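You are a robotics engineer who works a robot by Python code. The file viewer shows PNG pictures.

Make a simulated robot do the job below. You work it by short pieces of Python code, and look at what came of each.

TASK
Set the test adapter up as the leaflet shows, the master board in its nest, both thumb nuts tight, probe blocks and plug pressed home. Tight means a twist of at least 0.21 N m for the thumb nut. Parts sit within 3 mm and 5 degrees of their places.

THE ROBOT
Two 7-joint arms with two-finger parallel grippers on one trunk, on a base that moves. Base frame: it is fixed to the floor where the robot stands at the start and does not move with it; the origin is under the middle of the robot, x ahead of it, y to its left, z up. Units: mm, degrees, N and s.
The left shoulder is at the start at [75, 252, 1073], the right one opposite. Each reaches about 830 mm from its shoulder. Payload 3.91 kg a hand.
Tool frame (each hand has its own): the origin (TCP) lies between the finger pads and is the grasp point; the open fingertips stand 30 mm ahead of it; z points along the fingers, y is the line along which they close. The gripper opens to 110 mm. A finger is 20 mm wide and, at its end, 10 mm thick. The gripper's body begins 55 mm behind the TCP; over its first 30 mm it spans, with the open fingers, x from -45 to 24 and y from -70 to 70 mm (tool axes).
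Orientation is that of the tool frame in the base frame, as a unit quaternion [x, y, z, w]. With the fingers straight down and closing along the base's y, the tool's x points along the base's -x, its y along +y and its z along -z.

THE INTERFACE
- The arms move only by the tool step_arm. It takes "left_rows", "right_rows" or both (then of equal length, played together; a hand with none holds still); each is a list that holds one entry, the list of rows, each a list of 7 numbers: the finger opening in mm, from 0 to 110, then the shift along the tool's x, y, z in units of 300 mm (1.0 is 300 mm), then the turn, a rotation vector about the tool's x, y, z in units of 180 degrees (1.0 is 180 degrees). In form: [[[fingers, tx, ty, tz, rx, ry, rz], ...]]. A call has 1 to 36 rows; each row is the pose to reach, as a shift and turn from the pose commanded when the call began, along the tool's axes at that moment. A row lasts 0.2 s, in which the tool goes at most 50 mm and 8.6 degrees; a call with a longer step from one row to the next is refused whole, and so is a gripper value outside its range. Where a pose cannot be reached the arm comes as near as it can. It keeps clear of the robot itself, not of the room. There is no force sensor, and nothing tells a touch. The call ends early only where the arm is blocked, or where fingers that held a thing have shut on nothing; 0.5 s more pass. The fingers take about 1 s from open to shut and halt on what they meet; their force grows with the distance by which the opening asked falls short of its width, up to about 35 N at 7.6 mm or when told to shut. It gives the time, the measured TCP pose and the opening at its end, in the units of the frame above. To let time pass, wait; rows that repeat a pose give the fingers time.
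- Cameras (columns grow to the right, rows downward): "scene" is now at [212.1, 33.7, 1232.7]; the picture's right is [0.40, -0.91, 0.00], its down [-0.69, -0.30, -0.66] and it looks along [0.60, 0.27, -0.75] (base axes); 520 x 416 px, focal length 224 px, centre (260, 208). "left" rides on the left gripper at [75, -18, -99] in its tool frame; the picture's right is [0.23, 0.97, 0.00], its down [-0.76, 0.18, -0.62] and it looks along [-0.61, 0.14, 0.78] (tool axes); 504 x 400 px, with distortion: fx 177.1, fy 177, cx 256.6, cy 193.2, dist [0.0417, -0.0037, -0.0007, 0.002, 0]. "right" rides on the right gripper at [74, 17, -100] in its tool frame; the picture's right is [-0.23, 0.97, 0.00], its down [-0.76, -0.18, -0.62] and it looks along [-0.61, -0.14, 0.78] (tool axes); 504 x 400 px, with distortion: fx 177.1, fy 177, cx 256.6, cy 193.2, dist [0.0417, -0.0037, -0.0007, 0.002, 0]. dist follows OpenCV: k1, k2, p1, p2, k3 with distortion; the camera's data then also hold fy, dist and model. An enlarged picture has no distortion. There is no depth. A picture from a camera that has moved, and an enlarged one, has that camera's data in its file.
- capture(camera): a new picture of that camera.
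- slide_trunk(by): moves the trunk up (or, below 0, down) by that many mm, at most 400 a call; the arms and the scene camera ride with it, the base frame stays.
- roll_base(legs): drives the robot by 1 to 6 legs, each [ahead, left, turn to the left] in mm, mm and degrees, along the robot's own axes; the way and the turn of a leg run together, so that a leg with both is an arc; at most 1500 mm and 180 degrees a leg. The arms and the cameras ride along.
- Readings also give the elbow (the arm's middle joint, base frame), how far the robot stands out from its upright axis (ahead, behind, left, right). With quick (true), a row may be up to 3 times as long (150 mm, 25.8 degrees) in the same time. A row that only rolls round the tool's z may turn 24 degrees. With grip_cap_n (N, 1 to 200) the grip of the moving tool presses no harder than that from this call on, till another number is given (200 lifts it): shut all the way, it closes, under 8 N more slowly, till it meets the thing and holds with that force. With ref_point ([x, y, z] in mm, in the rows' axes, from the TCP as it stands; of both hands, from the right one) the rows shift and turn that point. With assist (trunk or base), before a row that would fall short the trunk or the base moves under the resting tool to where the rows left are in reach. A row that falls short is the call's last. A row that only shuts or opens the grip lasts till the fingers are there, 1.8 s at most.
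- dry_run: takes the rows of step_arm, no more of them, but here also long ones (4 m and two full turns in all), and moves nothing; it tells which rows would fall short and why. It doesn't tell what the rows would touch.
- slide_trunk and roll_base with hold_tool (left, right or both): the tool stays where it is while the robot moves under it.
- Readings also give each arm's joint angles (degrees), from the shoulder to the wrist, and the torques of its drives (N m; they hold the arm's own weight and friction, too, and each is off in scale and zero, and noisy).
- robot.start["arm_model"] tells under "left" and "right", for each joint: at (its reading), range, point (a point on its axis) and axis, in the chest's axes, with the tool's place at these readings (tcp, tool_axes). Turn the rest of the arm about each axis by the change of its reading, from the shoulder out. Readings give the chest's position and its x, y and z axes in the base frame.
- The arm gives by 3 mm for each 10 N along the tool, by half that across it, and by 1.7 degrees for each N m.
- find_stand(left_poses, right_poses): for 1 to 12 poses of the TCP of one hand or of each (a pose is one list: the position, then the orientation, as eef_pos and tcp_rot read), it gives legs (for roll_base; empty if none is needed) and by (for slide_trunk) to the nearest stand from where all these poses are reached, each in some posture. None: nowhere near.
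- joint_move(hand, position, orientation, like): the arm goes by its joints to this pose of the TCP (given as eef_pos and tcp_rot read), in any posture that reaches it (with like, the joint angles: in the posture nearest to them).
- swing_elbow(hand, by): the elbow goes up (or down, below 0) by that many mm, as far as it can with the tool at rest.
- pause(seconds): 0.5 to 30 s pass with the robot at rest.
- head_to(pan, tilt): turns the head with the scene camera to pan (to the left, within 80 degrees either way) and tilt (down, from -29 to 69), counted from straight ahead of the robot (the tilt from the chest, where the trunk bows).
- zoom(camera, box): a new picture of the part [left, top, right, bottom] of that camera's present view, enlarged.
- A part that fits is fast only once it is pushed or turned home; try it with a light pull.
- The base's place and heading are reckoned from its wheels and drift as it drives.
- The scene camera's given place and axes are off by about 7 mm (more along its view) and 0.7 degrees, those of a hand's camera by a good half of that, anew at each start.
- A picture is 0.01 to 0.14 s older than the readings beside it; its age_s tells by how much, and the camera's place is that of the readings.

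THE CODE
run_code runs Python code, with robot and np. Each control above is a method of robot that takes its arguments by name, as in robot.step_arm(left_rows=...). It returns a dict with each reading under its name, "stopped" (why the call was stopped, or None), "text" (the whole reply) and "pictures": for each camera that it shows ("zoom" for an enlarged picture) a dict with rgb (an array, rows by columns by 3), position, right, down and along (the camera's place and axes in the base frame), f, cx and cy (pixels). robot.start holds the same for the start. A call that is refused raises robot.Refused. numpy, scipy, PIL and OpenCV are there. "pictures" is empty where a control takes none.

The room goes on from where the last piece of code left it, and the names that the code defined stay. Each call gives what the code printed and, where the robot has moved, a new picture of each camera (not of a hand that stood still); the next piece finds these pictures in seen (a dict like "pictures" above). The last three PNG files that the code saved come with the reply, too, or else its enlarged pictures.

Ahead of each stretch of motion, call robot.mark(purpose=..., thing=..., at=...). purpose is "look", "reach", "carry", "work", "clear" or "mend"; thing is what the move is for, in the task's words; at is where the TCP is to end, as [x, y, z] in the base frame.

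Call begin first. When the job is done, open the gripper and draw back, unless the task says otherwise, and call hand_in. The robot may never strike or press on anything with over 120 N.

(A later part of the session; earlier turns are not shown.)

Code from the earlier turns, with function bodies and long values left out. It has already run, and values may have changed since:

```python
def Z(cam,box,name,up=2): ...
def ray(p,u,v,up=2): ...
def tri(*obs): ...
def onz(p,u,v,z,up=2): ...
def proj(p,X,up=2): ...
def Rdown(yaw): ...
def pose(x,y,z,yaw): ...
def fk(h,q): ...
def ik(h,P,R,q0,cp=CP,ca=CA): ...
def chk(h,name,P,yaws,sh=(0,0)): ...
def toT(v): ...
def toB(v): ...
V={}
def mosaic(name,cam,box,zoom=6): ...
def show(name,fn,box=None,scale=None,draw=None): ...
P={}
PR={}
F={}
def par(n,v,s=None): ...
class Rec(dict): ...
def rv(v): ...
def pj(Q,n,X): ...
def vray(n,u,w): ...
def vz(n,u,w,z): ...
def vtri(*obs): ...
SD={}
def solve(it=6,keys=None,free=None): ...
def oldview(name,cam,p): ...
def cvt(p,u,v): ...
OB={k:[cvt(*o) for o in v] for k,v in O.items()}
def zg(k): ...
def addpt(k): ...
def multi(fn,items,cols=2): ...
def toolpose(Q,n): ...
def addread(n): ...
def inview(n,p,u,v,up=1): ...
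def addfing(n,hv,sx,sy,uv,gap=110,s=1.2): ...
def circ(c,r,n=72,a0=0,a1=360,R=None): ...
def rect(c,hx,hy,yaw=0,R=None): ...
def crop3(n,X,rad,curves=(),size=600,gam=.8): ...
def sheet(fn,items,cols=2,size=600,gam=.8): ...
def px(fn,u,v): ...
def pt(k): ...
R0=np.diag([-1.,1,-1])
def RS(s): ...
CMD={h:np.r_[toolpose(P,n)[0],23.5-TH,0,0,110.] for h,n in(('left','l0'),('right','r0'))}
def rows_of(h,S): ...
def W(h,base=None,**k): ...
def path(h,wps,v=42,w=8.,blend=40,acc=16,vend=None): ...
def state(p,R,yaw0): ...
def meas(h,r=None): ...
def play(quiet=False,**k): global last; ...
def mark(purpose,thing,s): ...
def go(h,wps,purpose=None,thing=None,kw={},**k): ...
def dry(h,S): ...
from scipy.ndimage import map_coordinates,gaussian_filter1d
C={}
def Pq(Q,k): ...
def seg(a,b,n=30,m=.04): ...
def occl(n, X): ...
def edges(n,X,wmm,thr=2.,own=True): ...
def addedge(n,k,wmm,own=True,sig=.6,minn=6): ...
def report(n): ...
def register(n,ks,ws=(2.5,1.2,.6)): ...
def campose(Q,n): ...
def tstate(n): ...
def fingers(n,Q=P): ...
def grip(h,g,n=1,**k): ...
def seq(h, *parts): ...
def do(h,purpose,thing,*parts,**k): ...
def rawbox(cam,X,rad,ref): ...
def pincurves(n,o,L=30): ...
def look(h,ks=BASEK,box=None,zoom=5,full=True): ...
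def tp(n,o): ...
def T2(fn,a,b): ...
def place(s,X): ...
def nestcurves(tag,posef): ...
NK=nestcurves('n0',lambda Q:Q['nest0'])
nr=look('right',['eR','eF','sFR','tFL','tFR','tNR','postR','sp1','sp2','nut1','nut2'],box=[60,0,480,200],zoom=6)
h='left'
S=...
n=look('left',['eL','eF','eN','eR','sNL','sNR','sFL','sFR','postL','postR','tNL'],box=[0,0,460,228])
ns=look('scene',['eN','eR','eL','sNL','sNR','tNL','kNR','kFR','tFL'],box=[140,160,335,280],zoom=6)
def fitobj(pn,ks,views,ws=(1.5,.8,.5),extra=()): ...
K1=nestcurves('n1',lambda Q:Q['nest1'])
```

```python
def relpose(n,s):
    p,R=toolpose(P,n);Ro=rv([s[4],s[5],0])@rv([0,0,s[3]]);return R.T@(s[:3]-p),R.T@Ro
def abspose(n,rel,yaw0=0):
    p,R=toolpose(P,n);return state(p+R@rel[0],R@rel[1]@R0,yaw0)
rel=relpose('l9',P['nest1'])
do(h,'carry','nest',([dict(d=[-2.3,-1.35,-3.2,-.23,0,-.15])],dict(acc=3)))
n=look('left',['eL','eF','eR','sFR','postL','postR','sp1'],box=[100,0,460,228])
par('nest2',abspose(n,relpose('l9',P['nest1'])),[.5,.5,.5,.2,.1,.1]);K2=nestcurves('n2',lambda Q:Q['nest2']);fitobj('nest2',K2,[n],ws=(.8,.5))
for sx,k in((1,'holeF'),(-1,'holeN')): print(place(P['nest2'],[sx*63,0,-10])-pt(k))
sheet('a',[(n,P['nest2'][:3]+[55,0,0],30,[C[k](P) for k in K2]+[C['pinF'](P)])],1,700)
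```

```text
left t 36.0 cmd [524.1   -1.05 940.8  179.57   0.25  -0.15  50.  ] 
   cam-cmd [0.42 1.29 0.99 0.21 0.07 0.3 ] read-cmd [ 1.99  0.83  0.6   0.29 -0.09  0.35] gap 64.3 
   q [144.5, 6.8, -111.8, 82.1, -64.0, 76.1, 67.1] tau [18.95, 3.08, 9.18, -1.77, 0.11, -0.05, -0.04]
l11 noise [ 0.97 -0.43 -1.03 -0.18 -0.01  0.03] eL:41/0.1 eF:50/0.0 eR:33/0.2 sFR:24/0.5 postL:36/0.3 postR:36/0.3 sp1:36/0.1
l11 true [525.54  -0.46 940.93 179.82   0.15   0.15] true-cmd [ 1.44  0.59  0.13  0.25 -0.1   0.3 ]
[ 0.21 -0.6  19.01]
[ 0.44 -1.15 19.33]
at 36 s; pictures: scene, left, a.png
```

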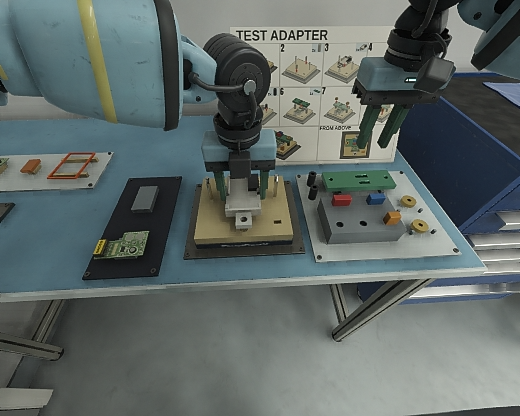

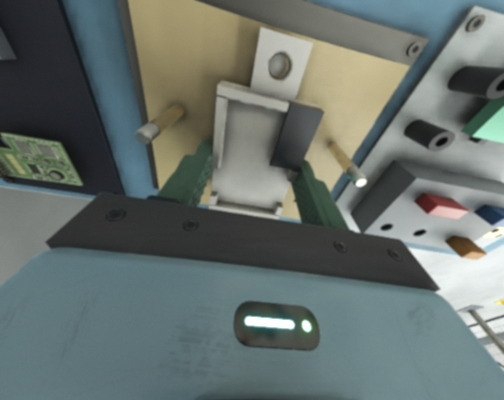

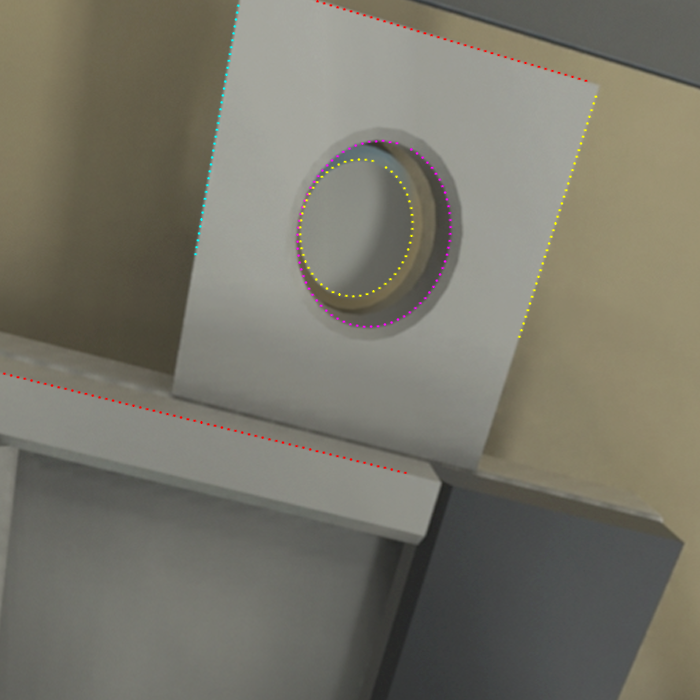

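```python
do(h,'carry','nest',([dict(d=[-.3,.7,-.5,-.1]),dict(d=[0,0,-19.7])],dict(acc=2.5,v=4,blend=1)))
n=look('left',['eL','eF','eR','sFR','postL','postR','sp1'],box=[100,0,460,228])
par('nest3',abspose(n,relpose('l9',P['nest1'])),[1,1,2,.3,1,1]);K3=nestcurves('n3',lambda Q:Q['nest3'])
ns=look('scene',['eN','eR','eL','sNL','sNR','tNL','tFL'],box=[175,170,335,270],zoom=6)
fitobj('nest3',K3,[n,ns],ws=(1.2,.8,.5))
for sx,k in((1,'holeF'),(-1,'holeN')): print(place(P['nest3'],[sx*63,0,-10])-pt(k))
sheet('a',[(n,P['nest3'][:3]+[55,0,0],30,[C[k](P) for k in K3]+[C['pinF'](P)]),(ns,P['nest3'][:3]-[40,0,0],55,[C[k](P) for k in K3])],2,650)
```

```text
left t 37.6 cmd [523.8   -0.35 920.6  179.47   0.25  -0.15  50.  ] 
   cam-cmd [ 2.05  0.26  1.47  0.36 -0.09  0.34] read-cmd [ 1.62  0.09  0.8   0.39 -0.09  0.35] gap 64.3 
   q [142.8, 6.7, -112.8, 82.8, -65.5, 74.3, 67.7] tau [19.2, 3.46, 8.92, -1.45, 0.11, -0.24, -0.04]
l12 noise [-0.68 -0.14 -0.48  0.   -0.06 -0.04] eL:41/0.0 eF:45/0.2 eR:33/0.1 sFR:24/0.4 postL:36/0.4 postR:36/0.4 sp1:16/0.2
l12 true [525.33  -0.17 921.52 179.8    0.16   0.16] true-cmd [ 1.53  0.18  0.92  0.33 -0.09  0.31]
s13 noise [ 0.24 -0.06  0.12 -0.01  0.02 -0.01] eN:60/0.0 eR:60/0.0 eL:60/0.0 sNL:24/0.0 sNR:24/0.0 tNL:24/0.0 tFL:24/0.2
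[-0.08 -0.35 -0.25]
[ 0.14 -0.61  0.25]
at 38 s; pictures: scene, left, a.png
```

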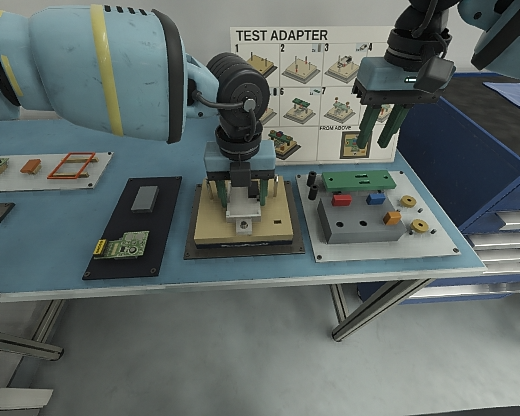

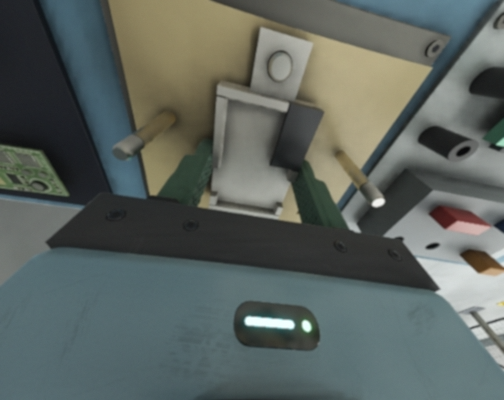

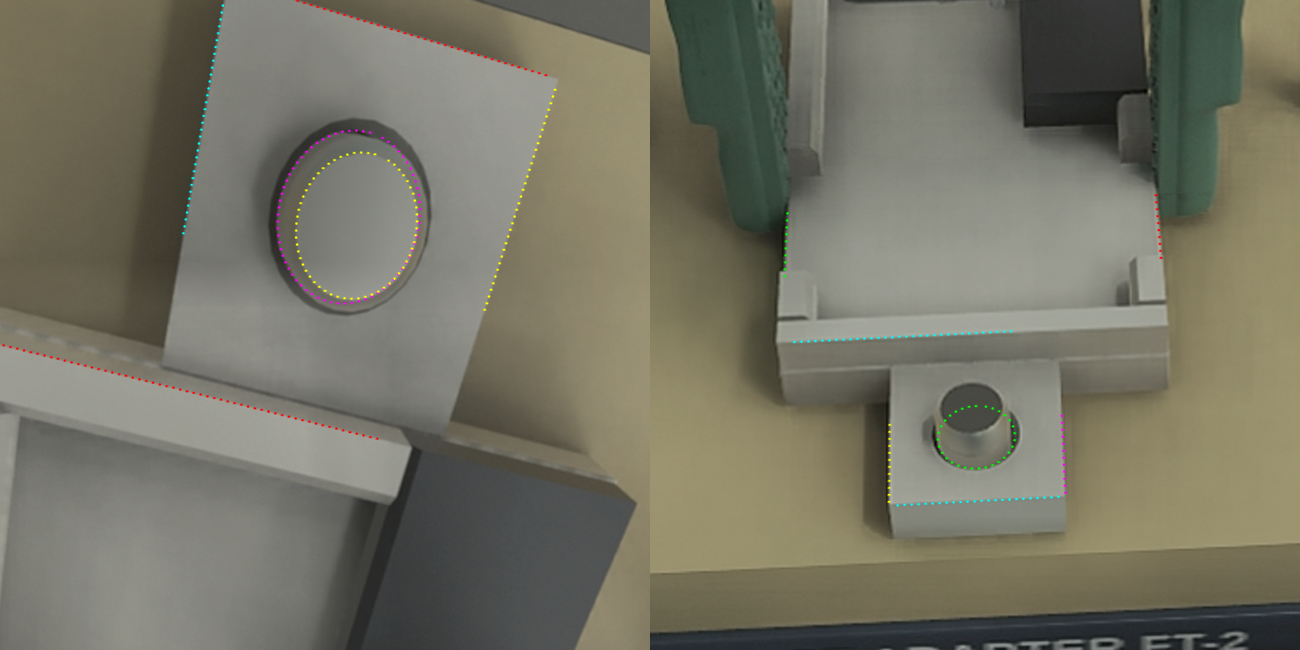

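```python
do(h,'clear','nest',76)
u=np.array([-np.sin(np.radians(2)),np.cos(np.radians(2))]);g=(P['p_bA']+P['p_bB'])/2+23*u;print(g)
do(h,'reach','master board',([dict(z=1010),dict(p=[500,95,1010],yaw=135),dict(p=[g[0],g[1],960],yaw=92,ty=0,g=70),dict(z=918)],dict(blend=22,acc=12)))
n=look('left',['eL','eN','sNL','kNL','kNR'],box=[40,0,460,228]);show(n,'a',None,.6)
```

```text
left t 38.2 cmd [523.8   -0.35 920.6  179.47   0.25  -0.15  76.  ] 
   cam-cmd [ 1.92  0.29  1.38  0.35 -0.11  0.26] read-cmd [ 1.53  0.12  0.8   0.39 -0.11  0.24] gap 76.0 
   q [142.9, 6.7, -112.8, 82.9, -65.6, 74.2, 67.8] tau [19.04, 3.23, 9.26, -1.81, 0.19, 0.03, -0.05]
[454.34 207.61]
left t 42.3 cmd [454.34 207.61 918.    92.     0.25   0.    70.  ] 
   cam-cmd [-1.58 -1.6   0.71  0.07 -0.21 -0.06] read-cmd [-0.2  -1.35 -0.1   0.06 -0.34 -0.06] gap 70.1 
   q [141.2, 46.8, -107.3, 117.4, -79.4, 81.5, -20.6] tau [15.54, -0.25, 10.13, -0.24, 0.24, -0.01, -0.05]
l14 noise [ 0.45 -1.34  1.06  0.13  0.01 -0.33] sNL:10/1.1 kNL:17/0.5
l14 true [453.67 205.59 919.97  91.84  -0.05  -0.05] true-cmd [-0.67 -2.03  1.97 -0.16 -0.3  -0.05]
a l14 box [0, 0, 2072, 1130] scale 0.6
at 42 s; pictures: scene, left, a.png
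```

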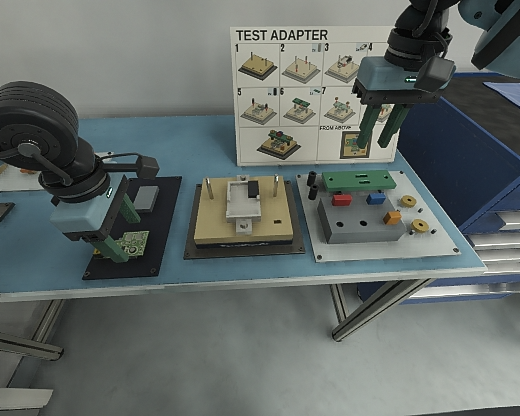

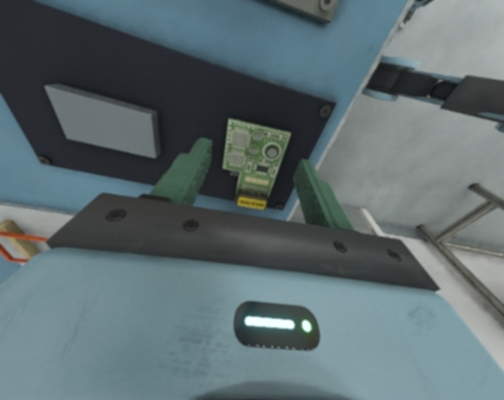

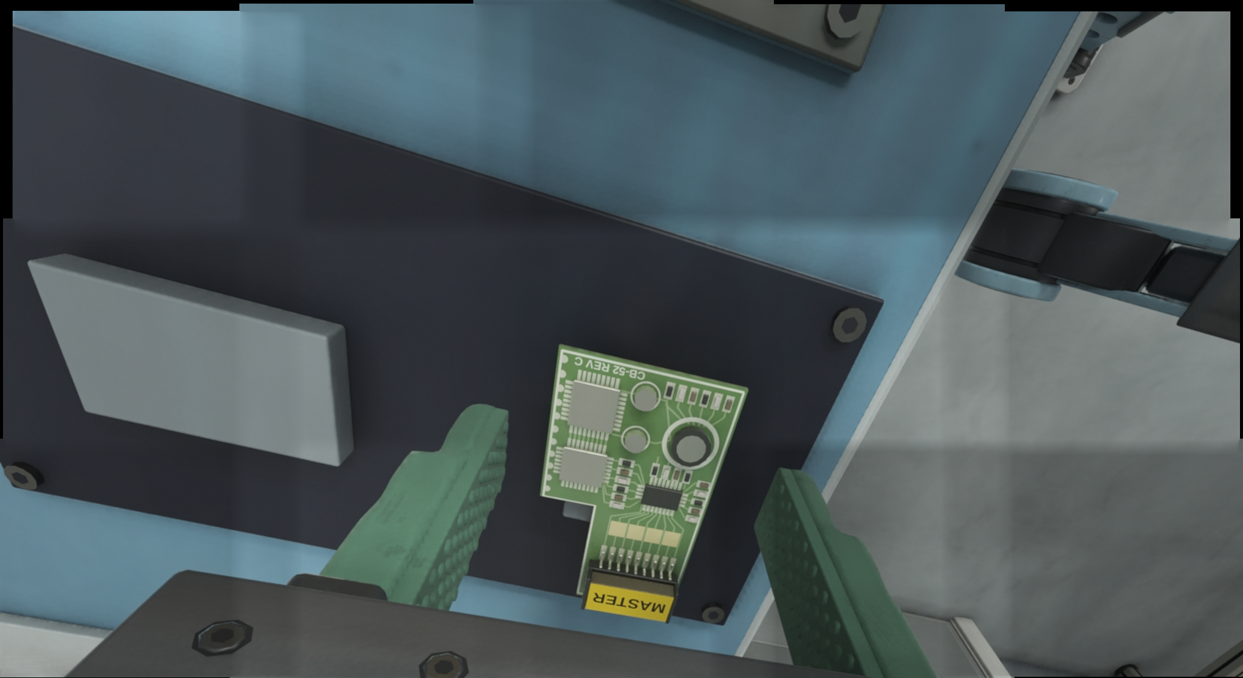

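```python
def addobs(k,n,u,v,s=.8):
    F['pt',k,n]=(lambda Q:(pj(Q,n,Pq(Q,k))-[u,v])/s)
for k in list(F):
    if k[:2]==('e','l14'): F.pop(k)
P['n_l14'][:]=0
OB['kFL']=[('s0',316,115.5),('l0',997,563),('l7',851/.6,605/.6)];addpt('kFL');C['kFL']=lambda Q:circ(Pq(Q,'kFL'),Q['r_hex'][0],24,0,345)
for k,u,v in(('kNR',849.5,325),('kNL',712.5,614),('kFL',21,477),('bA',748,390),('bB',559,346),('bC',540,496)): addobs(k,'l14',u/.6,v/.6,2)
solve(4)
edges.__defaults__=(1.,True)
par('g_b',[42,26,4,-8],[.5,.3,1,1])
def boardcurves(tag,pn):
    d={'a':lambda g:seg([-g[0],-g[1],0],[-g[0],g[1],0],30),'b':lambda g:seg([-g[0],-g[1],0],[g[2],-g[1],0],30),'c':lambda g:seg([-g[0],g[1],0],[22,g[1],0],30),'d':lambda g:seg([g[2],-g[1],0],[g[2],g[3],0],14),'e':lambda g:seg([g[2],g[3],0],[22,g[3],0],14)}
    for k,f in d.items(): C[tag+k]=lambda Q,f=f:place(Q[pn],f(Q['g_b']))
    return [tag+k for k in d]
par('b0',[453.9,226.6,871.4,92,0,0],[2,2,2,1,.03,.03]);BK=boardcurves('b0','b0')
for k in('kNR','kNL','kFL','sNL'): addedge('l14',k,.6,sig=.9)
addedge('l7','kFL',.6,sig=.9);solve(3);report('l14');print(tstate('l14'),tstate('l14')-CMD[h][:6],[pt(k) for k in('bA','bB','bC','bD')])
sheet('a',[('l14',P['b0'][:3]-[0,10,0],42,[C[k](P) for k in BK]),('s0',pt('bA')+[3,8,0],14,[C[k](P) for k in BK]),('l9',pt('bB')+[-4,4,0],12,[C[k](P) for k in BK]),('l14',pt('kNR'),10,[C['kNR'](P)])],2,650)
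```

```text
l14 noise [ 0.3   1.1  -0.54 -0.01 -0.01 -0.01] kNR:24/0.3 kNL:11/0.2 kFL:19/0.2 sNL:14/0.4
[453.18 207.25 918.06  92.05   0.02  -0.06] [-1.15 -0.37  0.06  0.05 -0.23 -0.06] [array([428.97, 183.4 , 871.81]), array([481.11, 185.4 , 871.81]), array([479.48, 231.83, 871.81]), array([426.27, 267.55, 871.81])]
at 42 s; pictures: a.png
```

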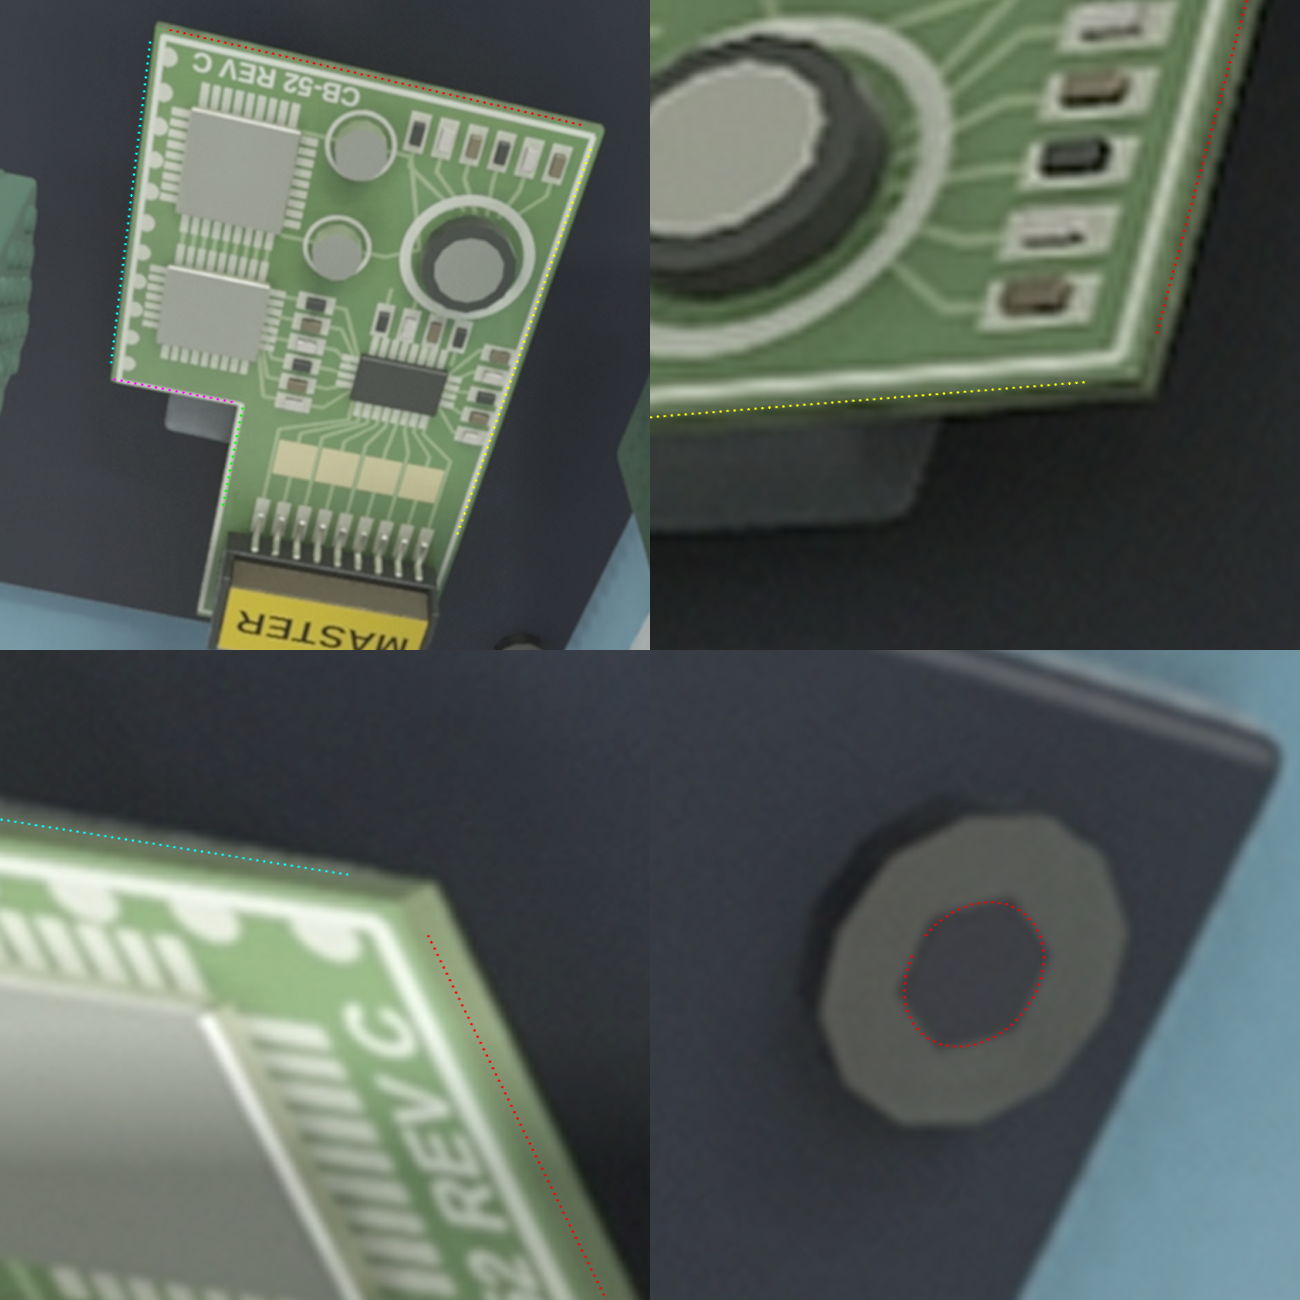

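```python
RIDGE=set()
def ridges(n,X,wmm,own=True):
    v=V[n];uv=pj(P,n,X);t=np.gradient(uv,axis=0);t/=np.linalg.norm(t,axis=1)[:,None]+1e-9;nr=np.stack([-t[:,1],t[:,0]],1)
    pos,R=campose(P,n);dep=(X-pos)@R[:,2];w=max(2.5,wmm*v['f']/max(np.median(dep),30))
    s=np.arange(-w-5,w+5.01,.25);tt=np.linspace(-2,2,5)
    G=uv[:,None,None]+nr[:,None,None]*s[None,:,None,None]+t[:,None,None]*tt[None,None,:,None]-.5
    I=map_coordinates(v['rgb'][...,2],[G[...,1],G[...,0]],order=1,output=float);ok=(I.min((1,2))>0)&(dep>30)
    if own: ok&=~occl(n,X)
    g=-gaussian_filter1d(I.mean(2),5,axis=1,order=2)*16
    lm=(g>=np.roll(g,1,1))&(g>=np.roll(g,-1,1))&(np.abs(s)<=w)
    j=(g*lm*np.exp(-.5*(s/w)**2)).argmax(1);i=np.arange(len(j));ok&=(g[i,j]>1.5)&lm[i,j]
    return ok,uv+nr*s[j][:,None],nr
def addedge(n,k,wmm,own=True,sig=.6,minn=6):
    ok,q,nr=(ridges if k in RIDGE else edges)(n,C[k](P),wmm,own=own);F.pop(('e',n,k),None)
    if ok.sum()<minn: return
    f=lambda Q:((pj(Q,n,C[k](Q)[ok])-q[ok])*nr[ok]).sum(1)/sig
    f.w=min(1,6/ok.sum());F['e',n,k]=f
for k in list(F):
    if k[0]=='pt' and k[1] in('bA','bB','bC','bD'): F.pop(k)
par('g_b',[41.05,25.05,3,-7],[.02,.3,1,1]);RIDGE|=set(BK);P['b0'][:3]+=[-.4,0,.4]
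fitobj('b0',BK,['l14','l9','s0','r0','l0'],ws=(1,.7),extra=['g_b']);solve(3)
for m in('l14','l9'): report(m)
print(P['b0'],SD['b0'],P['g_b'],P['z_tan'],P['z_screw'],tstate('l14'),P['fing'],SD['fing'],P['mt_left'],SD['mt_left'])
b=P['b0'];outl=[place(b,rect([0,0,z],42,26)) for z in(0,-1.6)]
sheet('a',[('l9',place(b,[-38,-22,0]),12,outl+[C[k](P) for k in BK]),('s0',place(b,[-36,22,0]),14,outl)],2,600)
print(place(b,[-19,0,0]))
```

```text
l14 noise [ 0.34  1.16 -0.48 -0.02 -0.   -0.02] kNR:24/0.3 kNL:11/0.2 kFL:19/0.2 sNL:14/0.4 b0a:30/0.0 b0b:30/0.1 b0c:30/0.1 b0d:13/0.0
l9 noise [0.97 0.52 0.8  0.   0.05 0.03] eL:39/0.1 eF:41/0.1 eR:33/0.1 sFR:24/0.3 postL:36/0.3 postR:36/0.3 n1end+:16/0.2 n1sa+:12/0.1 n1sb+:12/0.1 n1hole+:36/0.1 n1gap+:9/0.7 n1wall+:16/0.2 n1gap-:11/0.2 sp1:36/0.2 sNL:21/0.3 b0a:20/0.0 b0b:30/0.1 b0d:13/0.1
[453.55 226.33 872.32  91.87   0.     0.  ] [0.2  0.18 0.37 0.14 0.03 0.03] [41.05 25.12  3.83 -7.  ] [889.65] [858.76] [453.22 207.29 918.09  92.05  -0.    -0.06] [ 9.75  0.91 30.08] [0.08 0.1  0.36] [ 74.86 -17.21 -99.8  -32.48 -25.75  73.8 ] [0.27 0.27 0.28 0.07 0.07 0.06]
[454.17 207.34 872.32]
at 42 s; pictures: a.png
```

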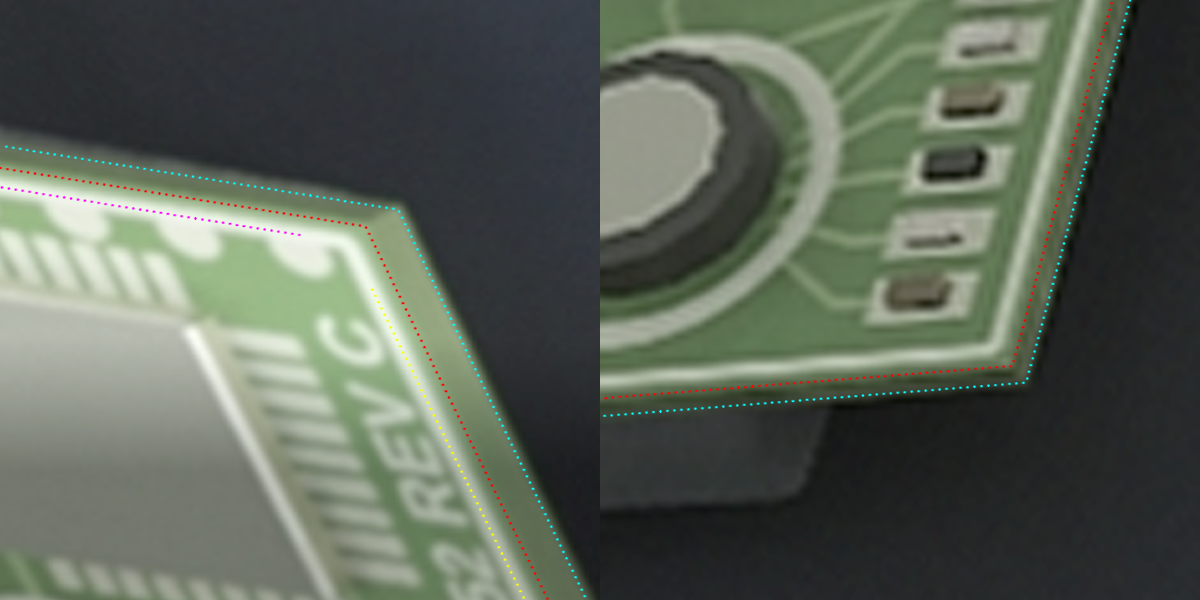

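```python
do(h,'reach','master board',([dict(p=[455.1,207.6,898.8],yaw=91.85,g=62)],dict(acc=5)),40,grip_cap_n=22)
n=look('left',['kNL','kNR','kFL'],box=[0,60,400,228])
par('b1',P['b0'],[2,2,2,1,1,1]);B1=boardcurves('b1','b1');RIDGE|=set(B1);fitobj('b1',B1,[n],ws=(1.2,.7))
print(P['b1'],SD['b1'],relpose(n,P['b1'])[0])
sheet('a',[(n,P['b1'][:3]-[0,10,0],48,[C[k](P) for k in B1]+fingers(n))],1,800)
```

```text
left t 44.1 cmd [455.1  207.6  898.8   91.85   0.25   0.    40.  ] 
   cam-cmd [-0.69  0.76 -1.02  0.22 -0.26 -0.02] read-cmd [ 0.48  0.77  0.    0.21 -0.25  0.  ] gap 51.5 
   q [138.8, 46.7, -108.2, 117.2, -81.9, 79.8, -20.5] tau [15.2, -0.5, 9.9, 0.01, 0.17, -0.03, -0.07]
l15 noise [ 0.59 -0.26 -0.35 -0.03 -0.08  0.  ] kNR:24/0.3
l15 true [455.39 208.   898.    92.07  -0.02  -0.06] true-cmd [ 0.29  0.4  -0.8   0.22 -0.27 -0.06]
[453.81 227.43 871.71  92.23   0.77  -1.57] [0.12 0.33 0.49 0.26 0.67 0.59] [-19.48   0.91  26.28]
at 44 s; pictures: scene, left, a.png
```

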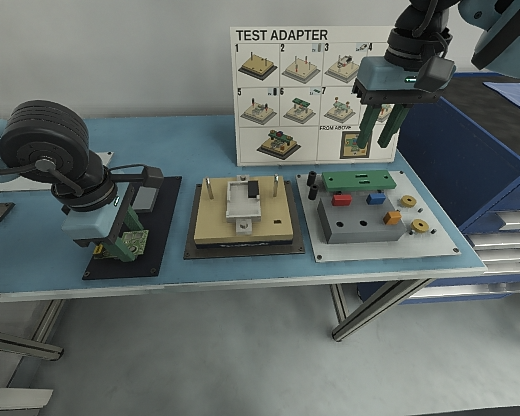

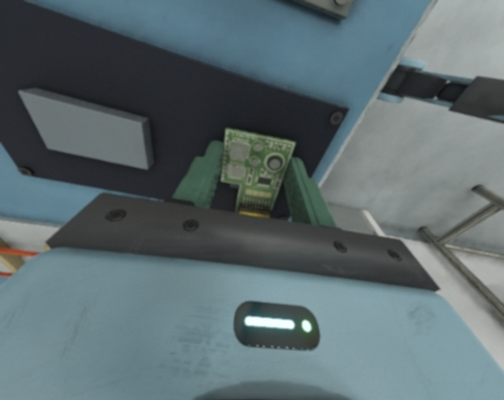

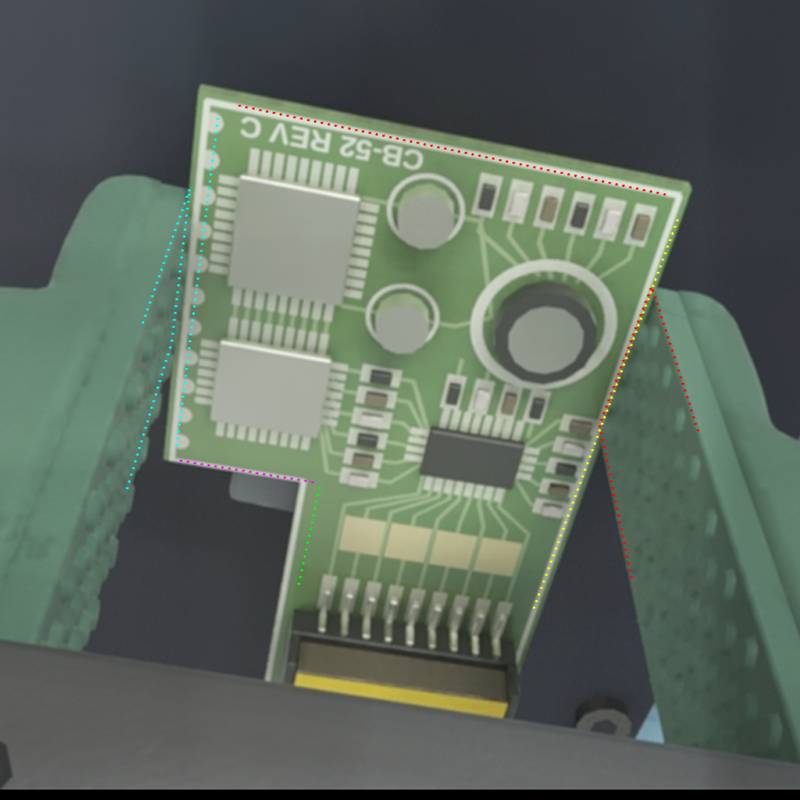

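```python
for k in list(F):
    if k[0]=='e' and k[2] in('b0e','b1e'): F.pop(k)
P['g_b'][3]=-8.7;PR['g_b'][0][3]=-8.7
par('b1',np.r_[tp(n,[-18.7,0,25.9]),92.07,0,0],[2,2,2,.2,.1,.1]);fitobj('b1',B1,[n],ws=(.6,.5),extra=['g_b'])
relb=relpose(n,P['b1']);print(P['b1'],SD['b1'],relb[0],P['g_b']);report(n)
for k in list(F):
    if k[0]=='e' and k[2] in B1: F.pop(k)
NC=(pt('holeN')+pt('holeF'))/2;print(NC)
do(h,'carry','master board',([dict(z=945),dict(p=[480,120,1005],yaw=45),dict(p=[NC[0]+relb[0][0]-.5,NC[1]-.3,1000],yaw=-.3),dict(z=941)],dict(blend=25,acc=8,v=36)))
n=look('left',['eL','eN','eR','eF','sNL','sNR','postL','postR'],box=[40,0,460,228])
par('b2',abspose(n,relb),[1,1,1,.3,1,1]);B2=boardcurves('b2','b2');RIDGE|=set(B2)
ns=look('scene',['eN','eR','eL','sNL','sNR','tNL','tFL'],box=[175,170,335,270],zoom=6)
fitobj('b2',B2,[n,ns],ws=(.6,.5));print(P['b2'],SD['b2'],relpose(n,P['b2'])[0],P['b2'][:3]-NC)
sheet('a',[(n,P['b2'][:3]-[15,0,0],55,[C[k](P) for k in B2]),(ns,P['b2'][:3]-[10,0,0],55,[C[k](P) for k in B2])],2,750)
```

```text
[454.49 226.96 872.6   92.86   0.02  -0.02] [0.16 0.44 1.18 0.12 0.1  0.1 ] [-18.98   0.24  25.39] [41.05 25.08  3.02 -8.49]
l15 noise [ 0.8  -0.31  0.17 -0.01 -0.04  0.  ] kNR:24/0.3 b1a:29/0.4 b1b:30/0.4 b1c:30/0.4 b1e:14/0.1
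[526.25   0.25 889.67]
left t 48.4 cmd [506.76  -0.05 941.    -0.3    0.25   0.    40.  ] 
   cam-cmd [ 0.71  3.03 -0.6   0.37 -0.37  0.02] read-cmd [ 1.01  1.23  0.    0.38 -0.23  0.11] gap 51.5 
   q [133.7, 11.2, -95.8, 87.2, -77.9, 87.3, -105.3] tau [19.23, 1.75, 10.63, -0.62, 0.3, 0.08, -0.1]
l16 noise [ 1.4  -1.05  0.71  0.02  0.12  0.13] eL:32/0.1 eN:60/0.7 eR:47/0.4 sNL:19/1.6
l16 true [508.4    2.09 940.98   0.13  -0.07   0.05] true-cmd [ 1.64  2.14 -0.02  0.43 -0.32  0.05]
s17 noise [ 0.01 -0.02  0.09 -0.01  0.01 -0.01] eN:60/0.0 eR:60/0.0 eL:60/0.0 sNL:24/0.0 sNR:24/0.0 tNL:24/0.0 tFL:24/0.0
[527.88   2.51 914.68   1.4    0.62  -0.61] [0.1  0.03 0.14 0.09 0.33 0.21] [-19.5    0.42  26.28] [ 1.63  2.27 25.01]
at 48 s; pictures: scene, left, a.png
```

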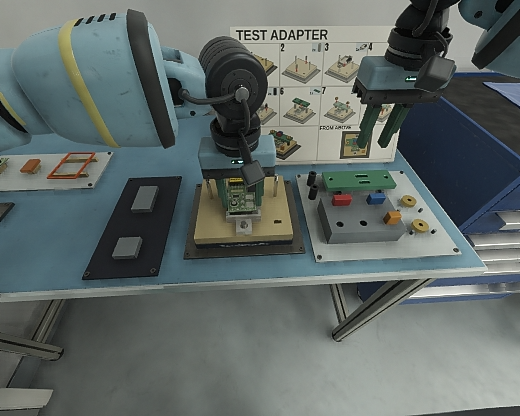

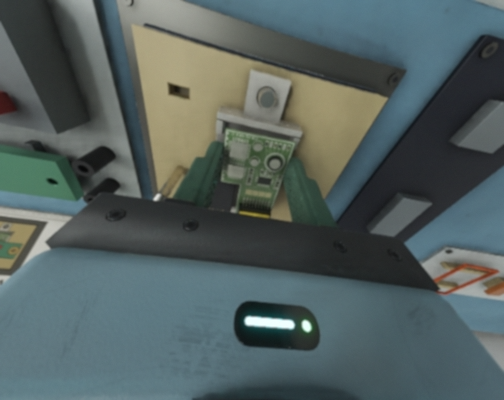

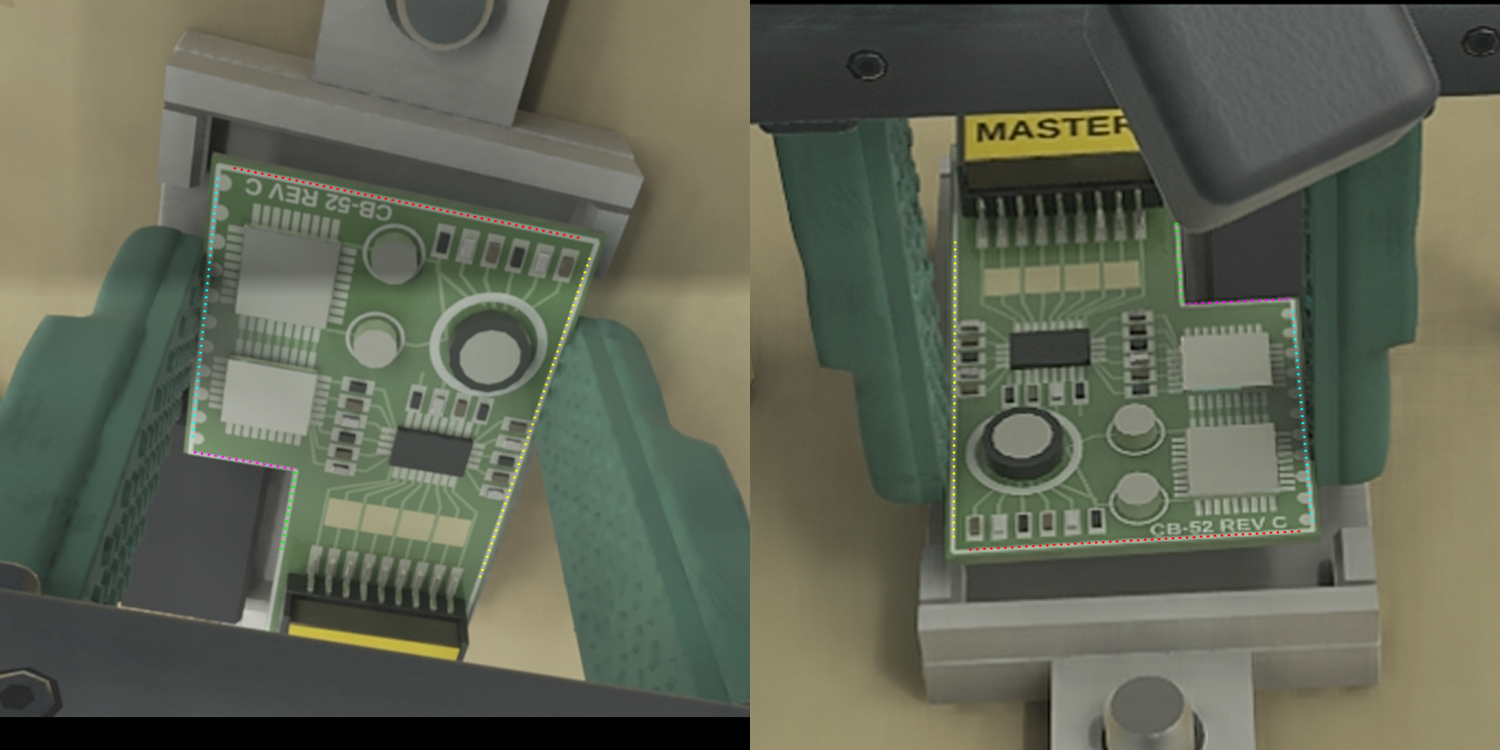

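```python
par('pinN',np.r_[P['p_holeN'],P['z_tan']+18],[.2,.2,.3]);C['pinN']=lambda Q:circ(Q['pinN'],5,36,0,350)
sheet('c',[('l16',pt('sNL'),10,[C['sNL'](P)]),('l16',pt('cNL')+[0,-10,0],20,[C['eN'](P),C['eL'](P)]),('l16',pt('cNR')+[0,10,0],20,[C['eN'](P),C['eR'](P)]),('l16',P['pinN'],20,[C['pinN'](P),C['eN'](P)])],2,500)
s=P['nest0'];pk=[place(s,rect([0,0,z],hx,hy)) for z,hx,hy in((0,42.5,26.5),(8,44,28))]
sheet('b',[('l7',place(s,[30,10,0]),28,pk),('l7',place(s,[-28,0,0]),40,pk)],2,700,1)
```

```text
at 48 s; pictures: c.png, b.png
```

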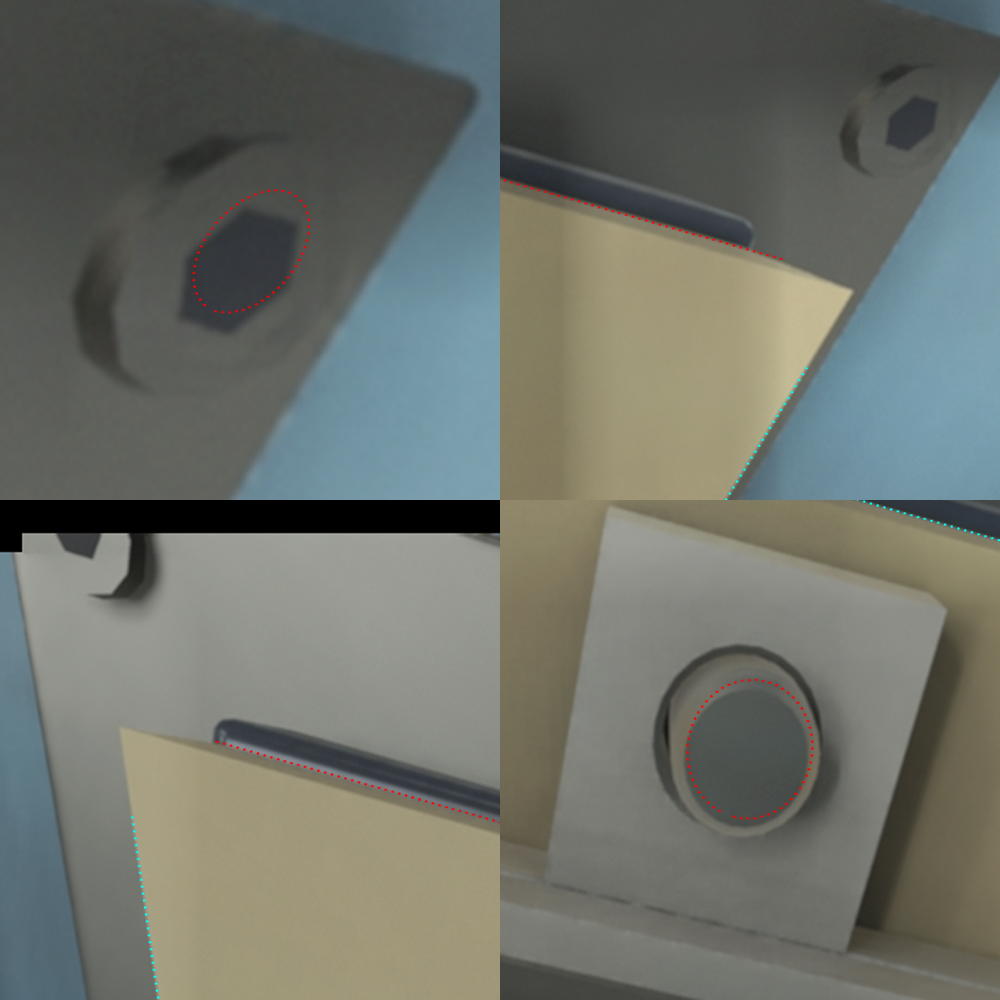

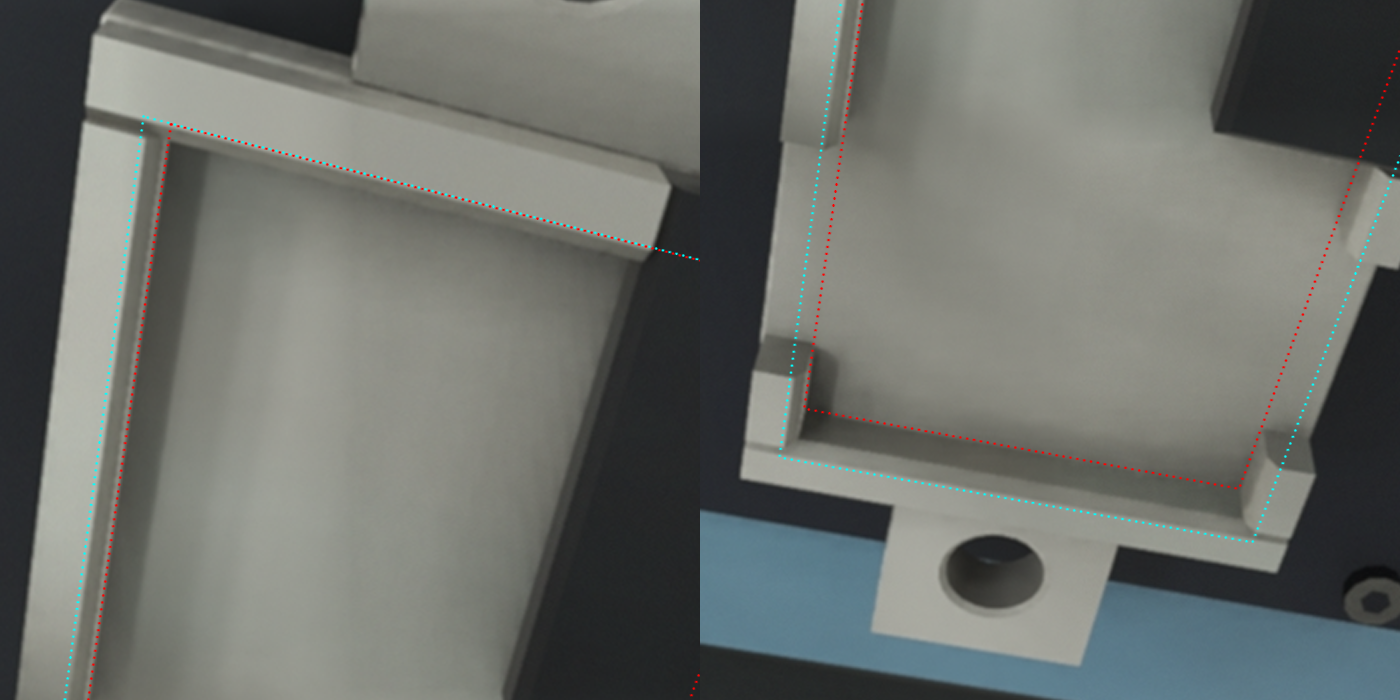

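```python
def drop(n,ks=None):
    for k in list(F):
        if k[0]=='e' and (n is None or k[1]==n) and (ks is None or k[2] in ks): F.pop(k)
drop('l16');drop(None,B2);P['n_l16'][:]=[.7,-1,.3,0,0,0]
register('l16',['eL','eR','sNL','pinN'],ws=(1.2,.8,.5))
par('nest',np.r_[NC+[0,0,10],-.1,0,0],[.3,.3,.2,.2,.02,.02]);KN=nestcurves('nn',lambda Q:Q['nest'])
KNN=['nnsa-','nnsb-','nnwall-'];fitobj('nest',KNN,['l16',ns],ws=(.7,.4));addedge(ns,'pinN',.5);addedge(ns,'nnend-',.5)
solve(2)
par('b2',abspose('l16',relb),[1,1,1,.5,1,1]);fitobj('b2',B2,['l16',ns],ws=(.7,.5,.5));solve(3);report('l16');report(ns)
print(P['b2'],SD['b2'],relpose('l16',P['b2'])[0],P['nest'],P['b2']-P['nest'],tstate('l16'),tstate('l16')-CMD[h][:6],P['g_b'])
```

```text
l16 noise [ 0.22 -0.63  0.57 -0.03  0.06  0.02] eL:32/0.1 eR:46/0.0 sNL:24/0.4 pinN:36/0.2
l16 noise [ 0.3  -0.84  0.53  0.03  0.05  0.03] eL:32/0.1 eR:46/0.0 sNL:24/0.4 pinN:36/0.2 nnsa-:12/0.0 nnsb-:12/0.1 nnwall-:16/0.1 b2a:30/0.0 b2b:29/0.1 b2c:30/0.1 b2d:14/0.1 b2e:14/0.1
s17 noise [-0.06  0.01  0.08 -0.01 -0.   -0.01] eN:60/0.1 eR:60/0.0 eL:60/0.0 sNL:24/0.0 sNR:24/0.0 tNL:24/0.1 tFL:24/0.1 nnsa-:12/0.0 nnsb-:12/0.1 nnwall-:16/0.3 pinN:36/0.1 nnend-:16/0.5 b2a:30/0.1 b2b:30/0.1 b2c:30/0.1 b2d:14/0.1 b2e:14/0.1
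[526.8    2.48 915.47   1.24  -0.03   0.06] [0.17 0.12 0.25 0.12 0.33 0.25] [-19.08   0.36  25.48] [526.31   0.09 899.59   0.05  -0.     0.  ] [ 0.49  2.39 15.89  1.2  -0.03  0.06] [507.75   2.11 940.98   0.1   -0.07   0.07] [ 0.99  2.17 -0.02  0.4  -0.32  0.07] [41.05 25.11  3.83 -8.61]
at 48 s; pictures: none, as the robot has not moved
```

```python
relb=relpose('l16',P['b2'])
do(h,'carry','master board',([dict(d=[-.45,-1.8,-5,-1.25])],dict(acc=3)))
n=look('left',['eL','eR','sNL','pinN']+KNN,box=[90,0,420,228])
print(abspose(n,relpose('l16',P['b2']))-P['nest'])
```

```text
left t 49.2 cmd [506.31  -1.85 936.    -1.55   0.25   0.    40.  ] 
   cam-cmd [ 2.31 -0.58  0.29  0.2  -0.34  0.04] read-cmd [ 1.7   1.3   0.4   0.24 -0.25  0.  ] gap 51.5 
   q [133.2, 10.8, -95.9, 86.9, -78.3, 87.0, -106.6] tau [19.03, 1.73, 10.33, -0.42, 0.23, 0.04, -0.02]
l18 noise [-0.6   1.69 -0.06  0.04  0.11 -0.05] eL:34/0.0 eR:43/0.1 sNL:24/0.3 pinN:36/0.1 nnsa-:12/0.1 nnsb-:12/0.0 nnwall-:16/0.0
l18 true [507.86  -0.79 936.14  -1.37  -0.02   0.1 ] true-cmd [ 1.55  1.06  0.14  0.18 -0.27  0.1 ]
[ 0.57 -0.93 11.02 -0.27  0.01  0.08]
at 49 s; pictures: scene, left, 344_zoom.png, 345_zoom.png, 346_zoom.png
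```

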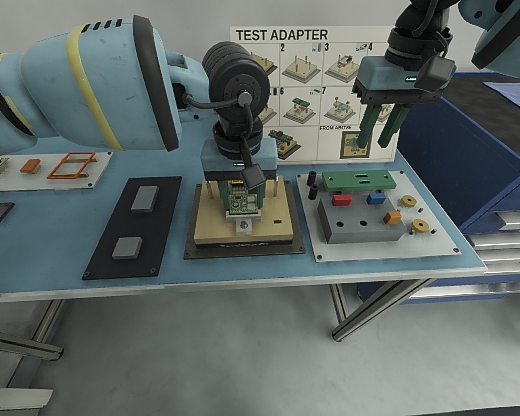

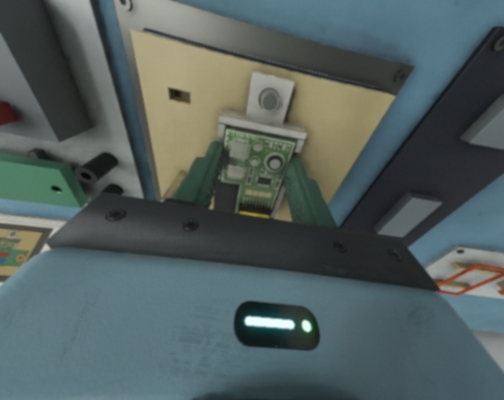

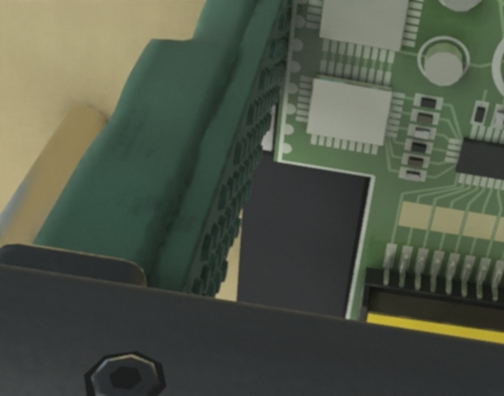

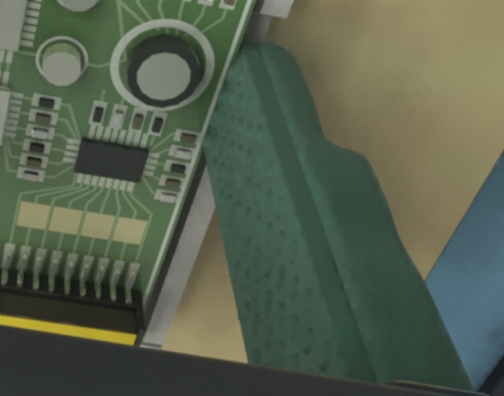

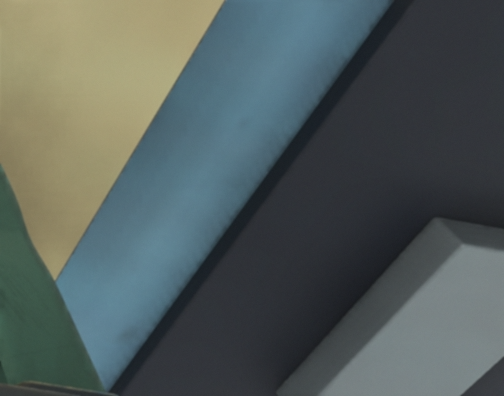

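```python
do(h,'carry','master board',([dict(d=[-.45,.6,-.6,.2]),dict(d=[0,0,-5.6])],dict(acc=1.5,v=2.5,blend=1)))
n=look('left',['eL','eR','sNL','pinN']+KNN,box=[90,0,420,228])
s=abspose(n,relpose('l16',P['b2']));print(s-P['nest'])
par('b3',s,[.5,.5,.5,.3,1,1]);B3=boardcurves('b3','b3');RIDGE|=set(B3)
sheet('a',[(n,P['b3'][:3]-[15,0,0],55,[C[k](P) for k in B3])],1,800)
```

```text
left t 50.3 cmd [505.86  -1.25 929.8   -1.35   0.25   0.    40.  ] 
   cam-cmd [ 0.78 -0.32  0.71 -0.04 -0.25  0.04] read-cmd [ 1.01 -0.45 -0.1   0.04 -0.25  0.  ] gap 51.5 
   q [132.7, 10.9, -96.2, 87.3, -78.8, 86.5, -106.3] tau [18.78, 1.84, 10.7, -0.47, 0.3, -0.02, -0.13]
l19 noise [ 0.68  0.83 -0.18 -0.02  0.05  0.07] eL:34/0.2 eR:42/0.0 sNL:24/0.2 pinN:36/0.0 nnsa-:12/0.0 nnsb-:12/0.1 nnwall-:16/0.2
l19 true [507.17  -0.76 930.22  -1.32  -0.     0.06] true-cmd [ 1.31  0.49  0.42  0.03 -0.25  0.06]
[-0.06 -0.77  5.16 -0.19  0.02  0.06]
at 50 s; pictures: scene, left, a.png
```

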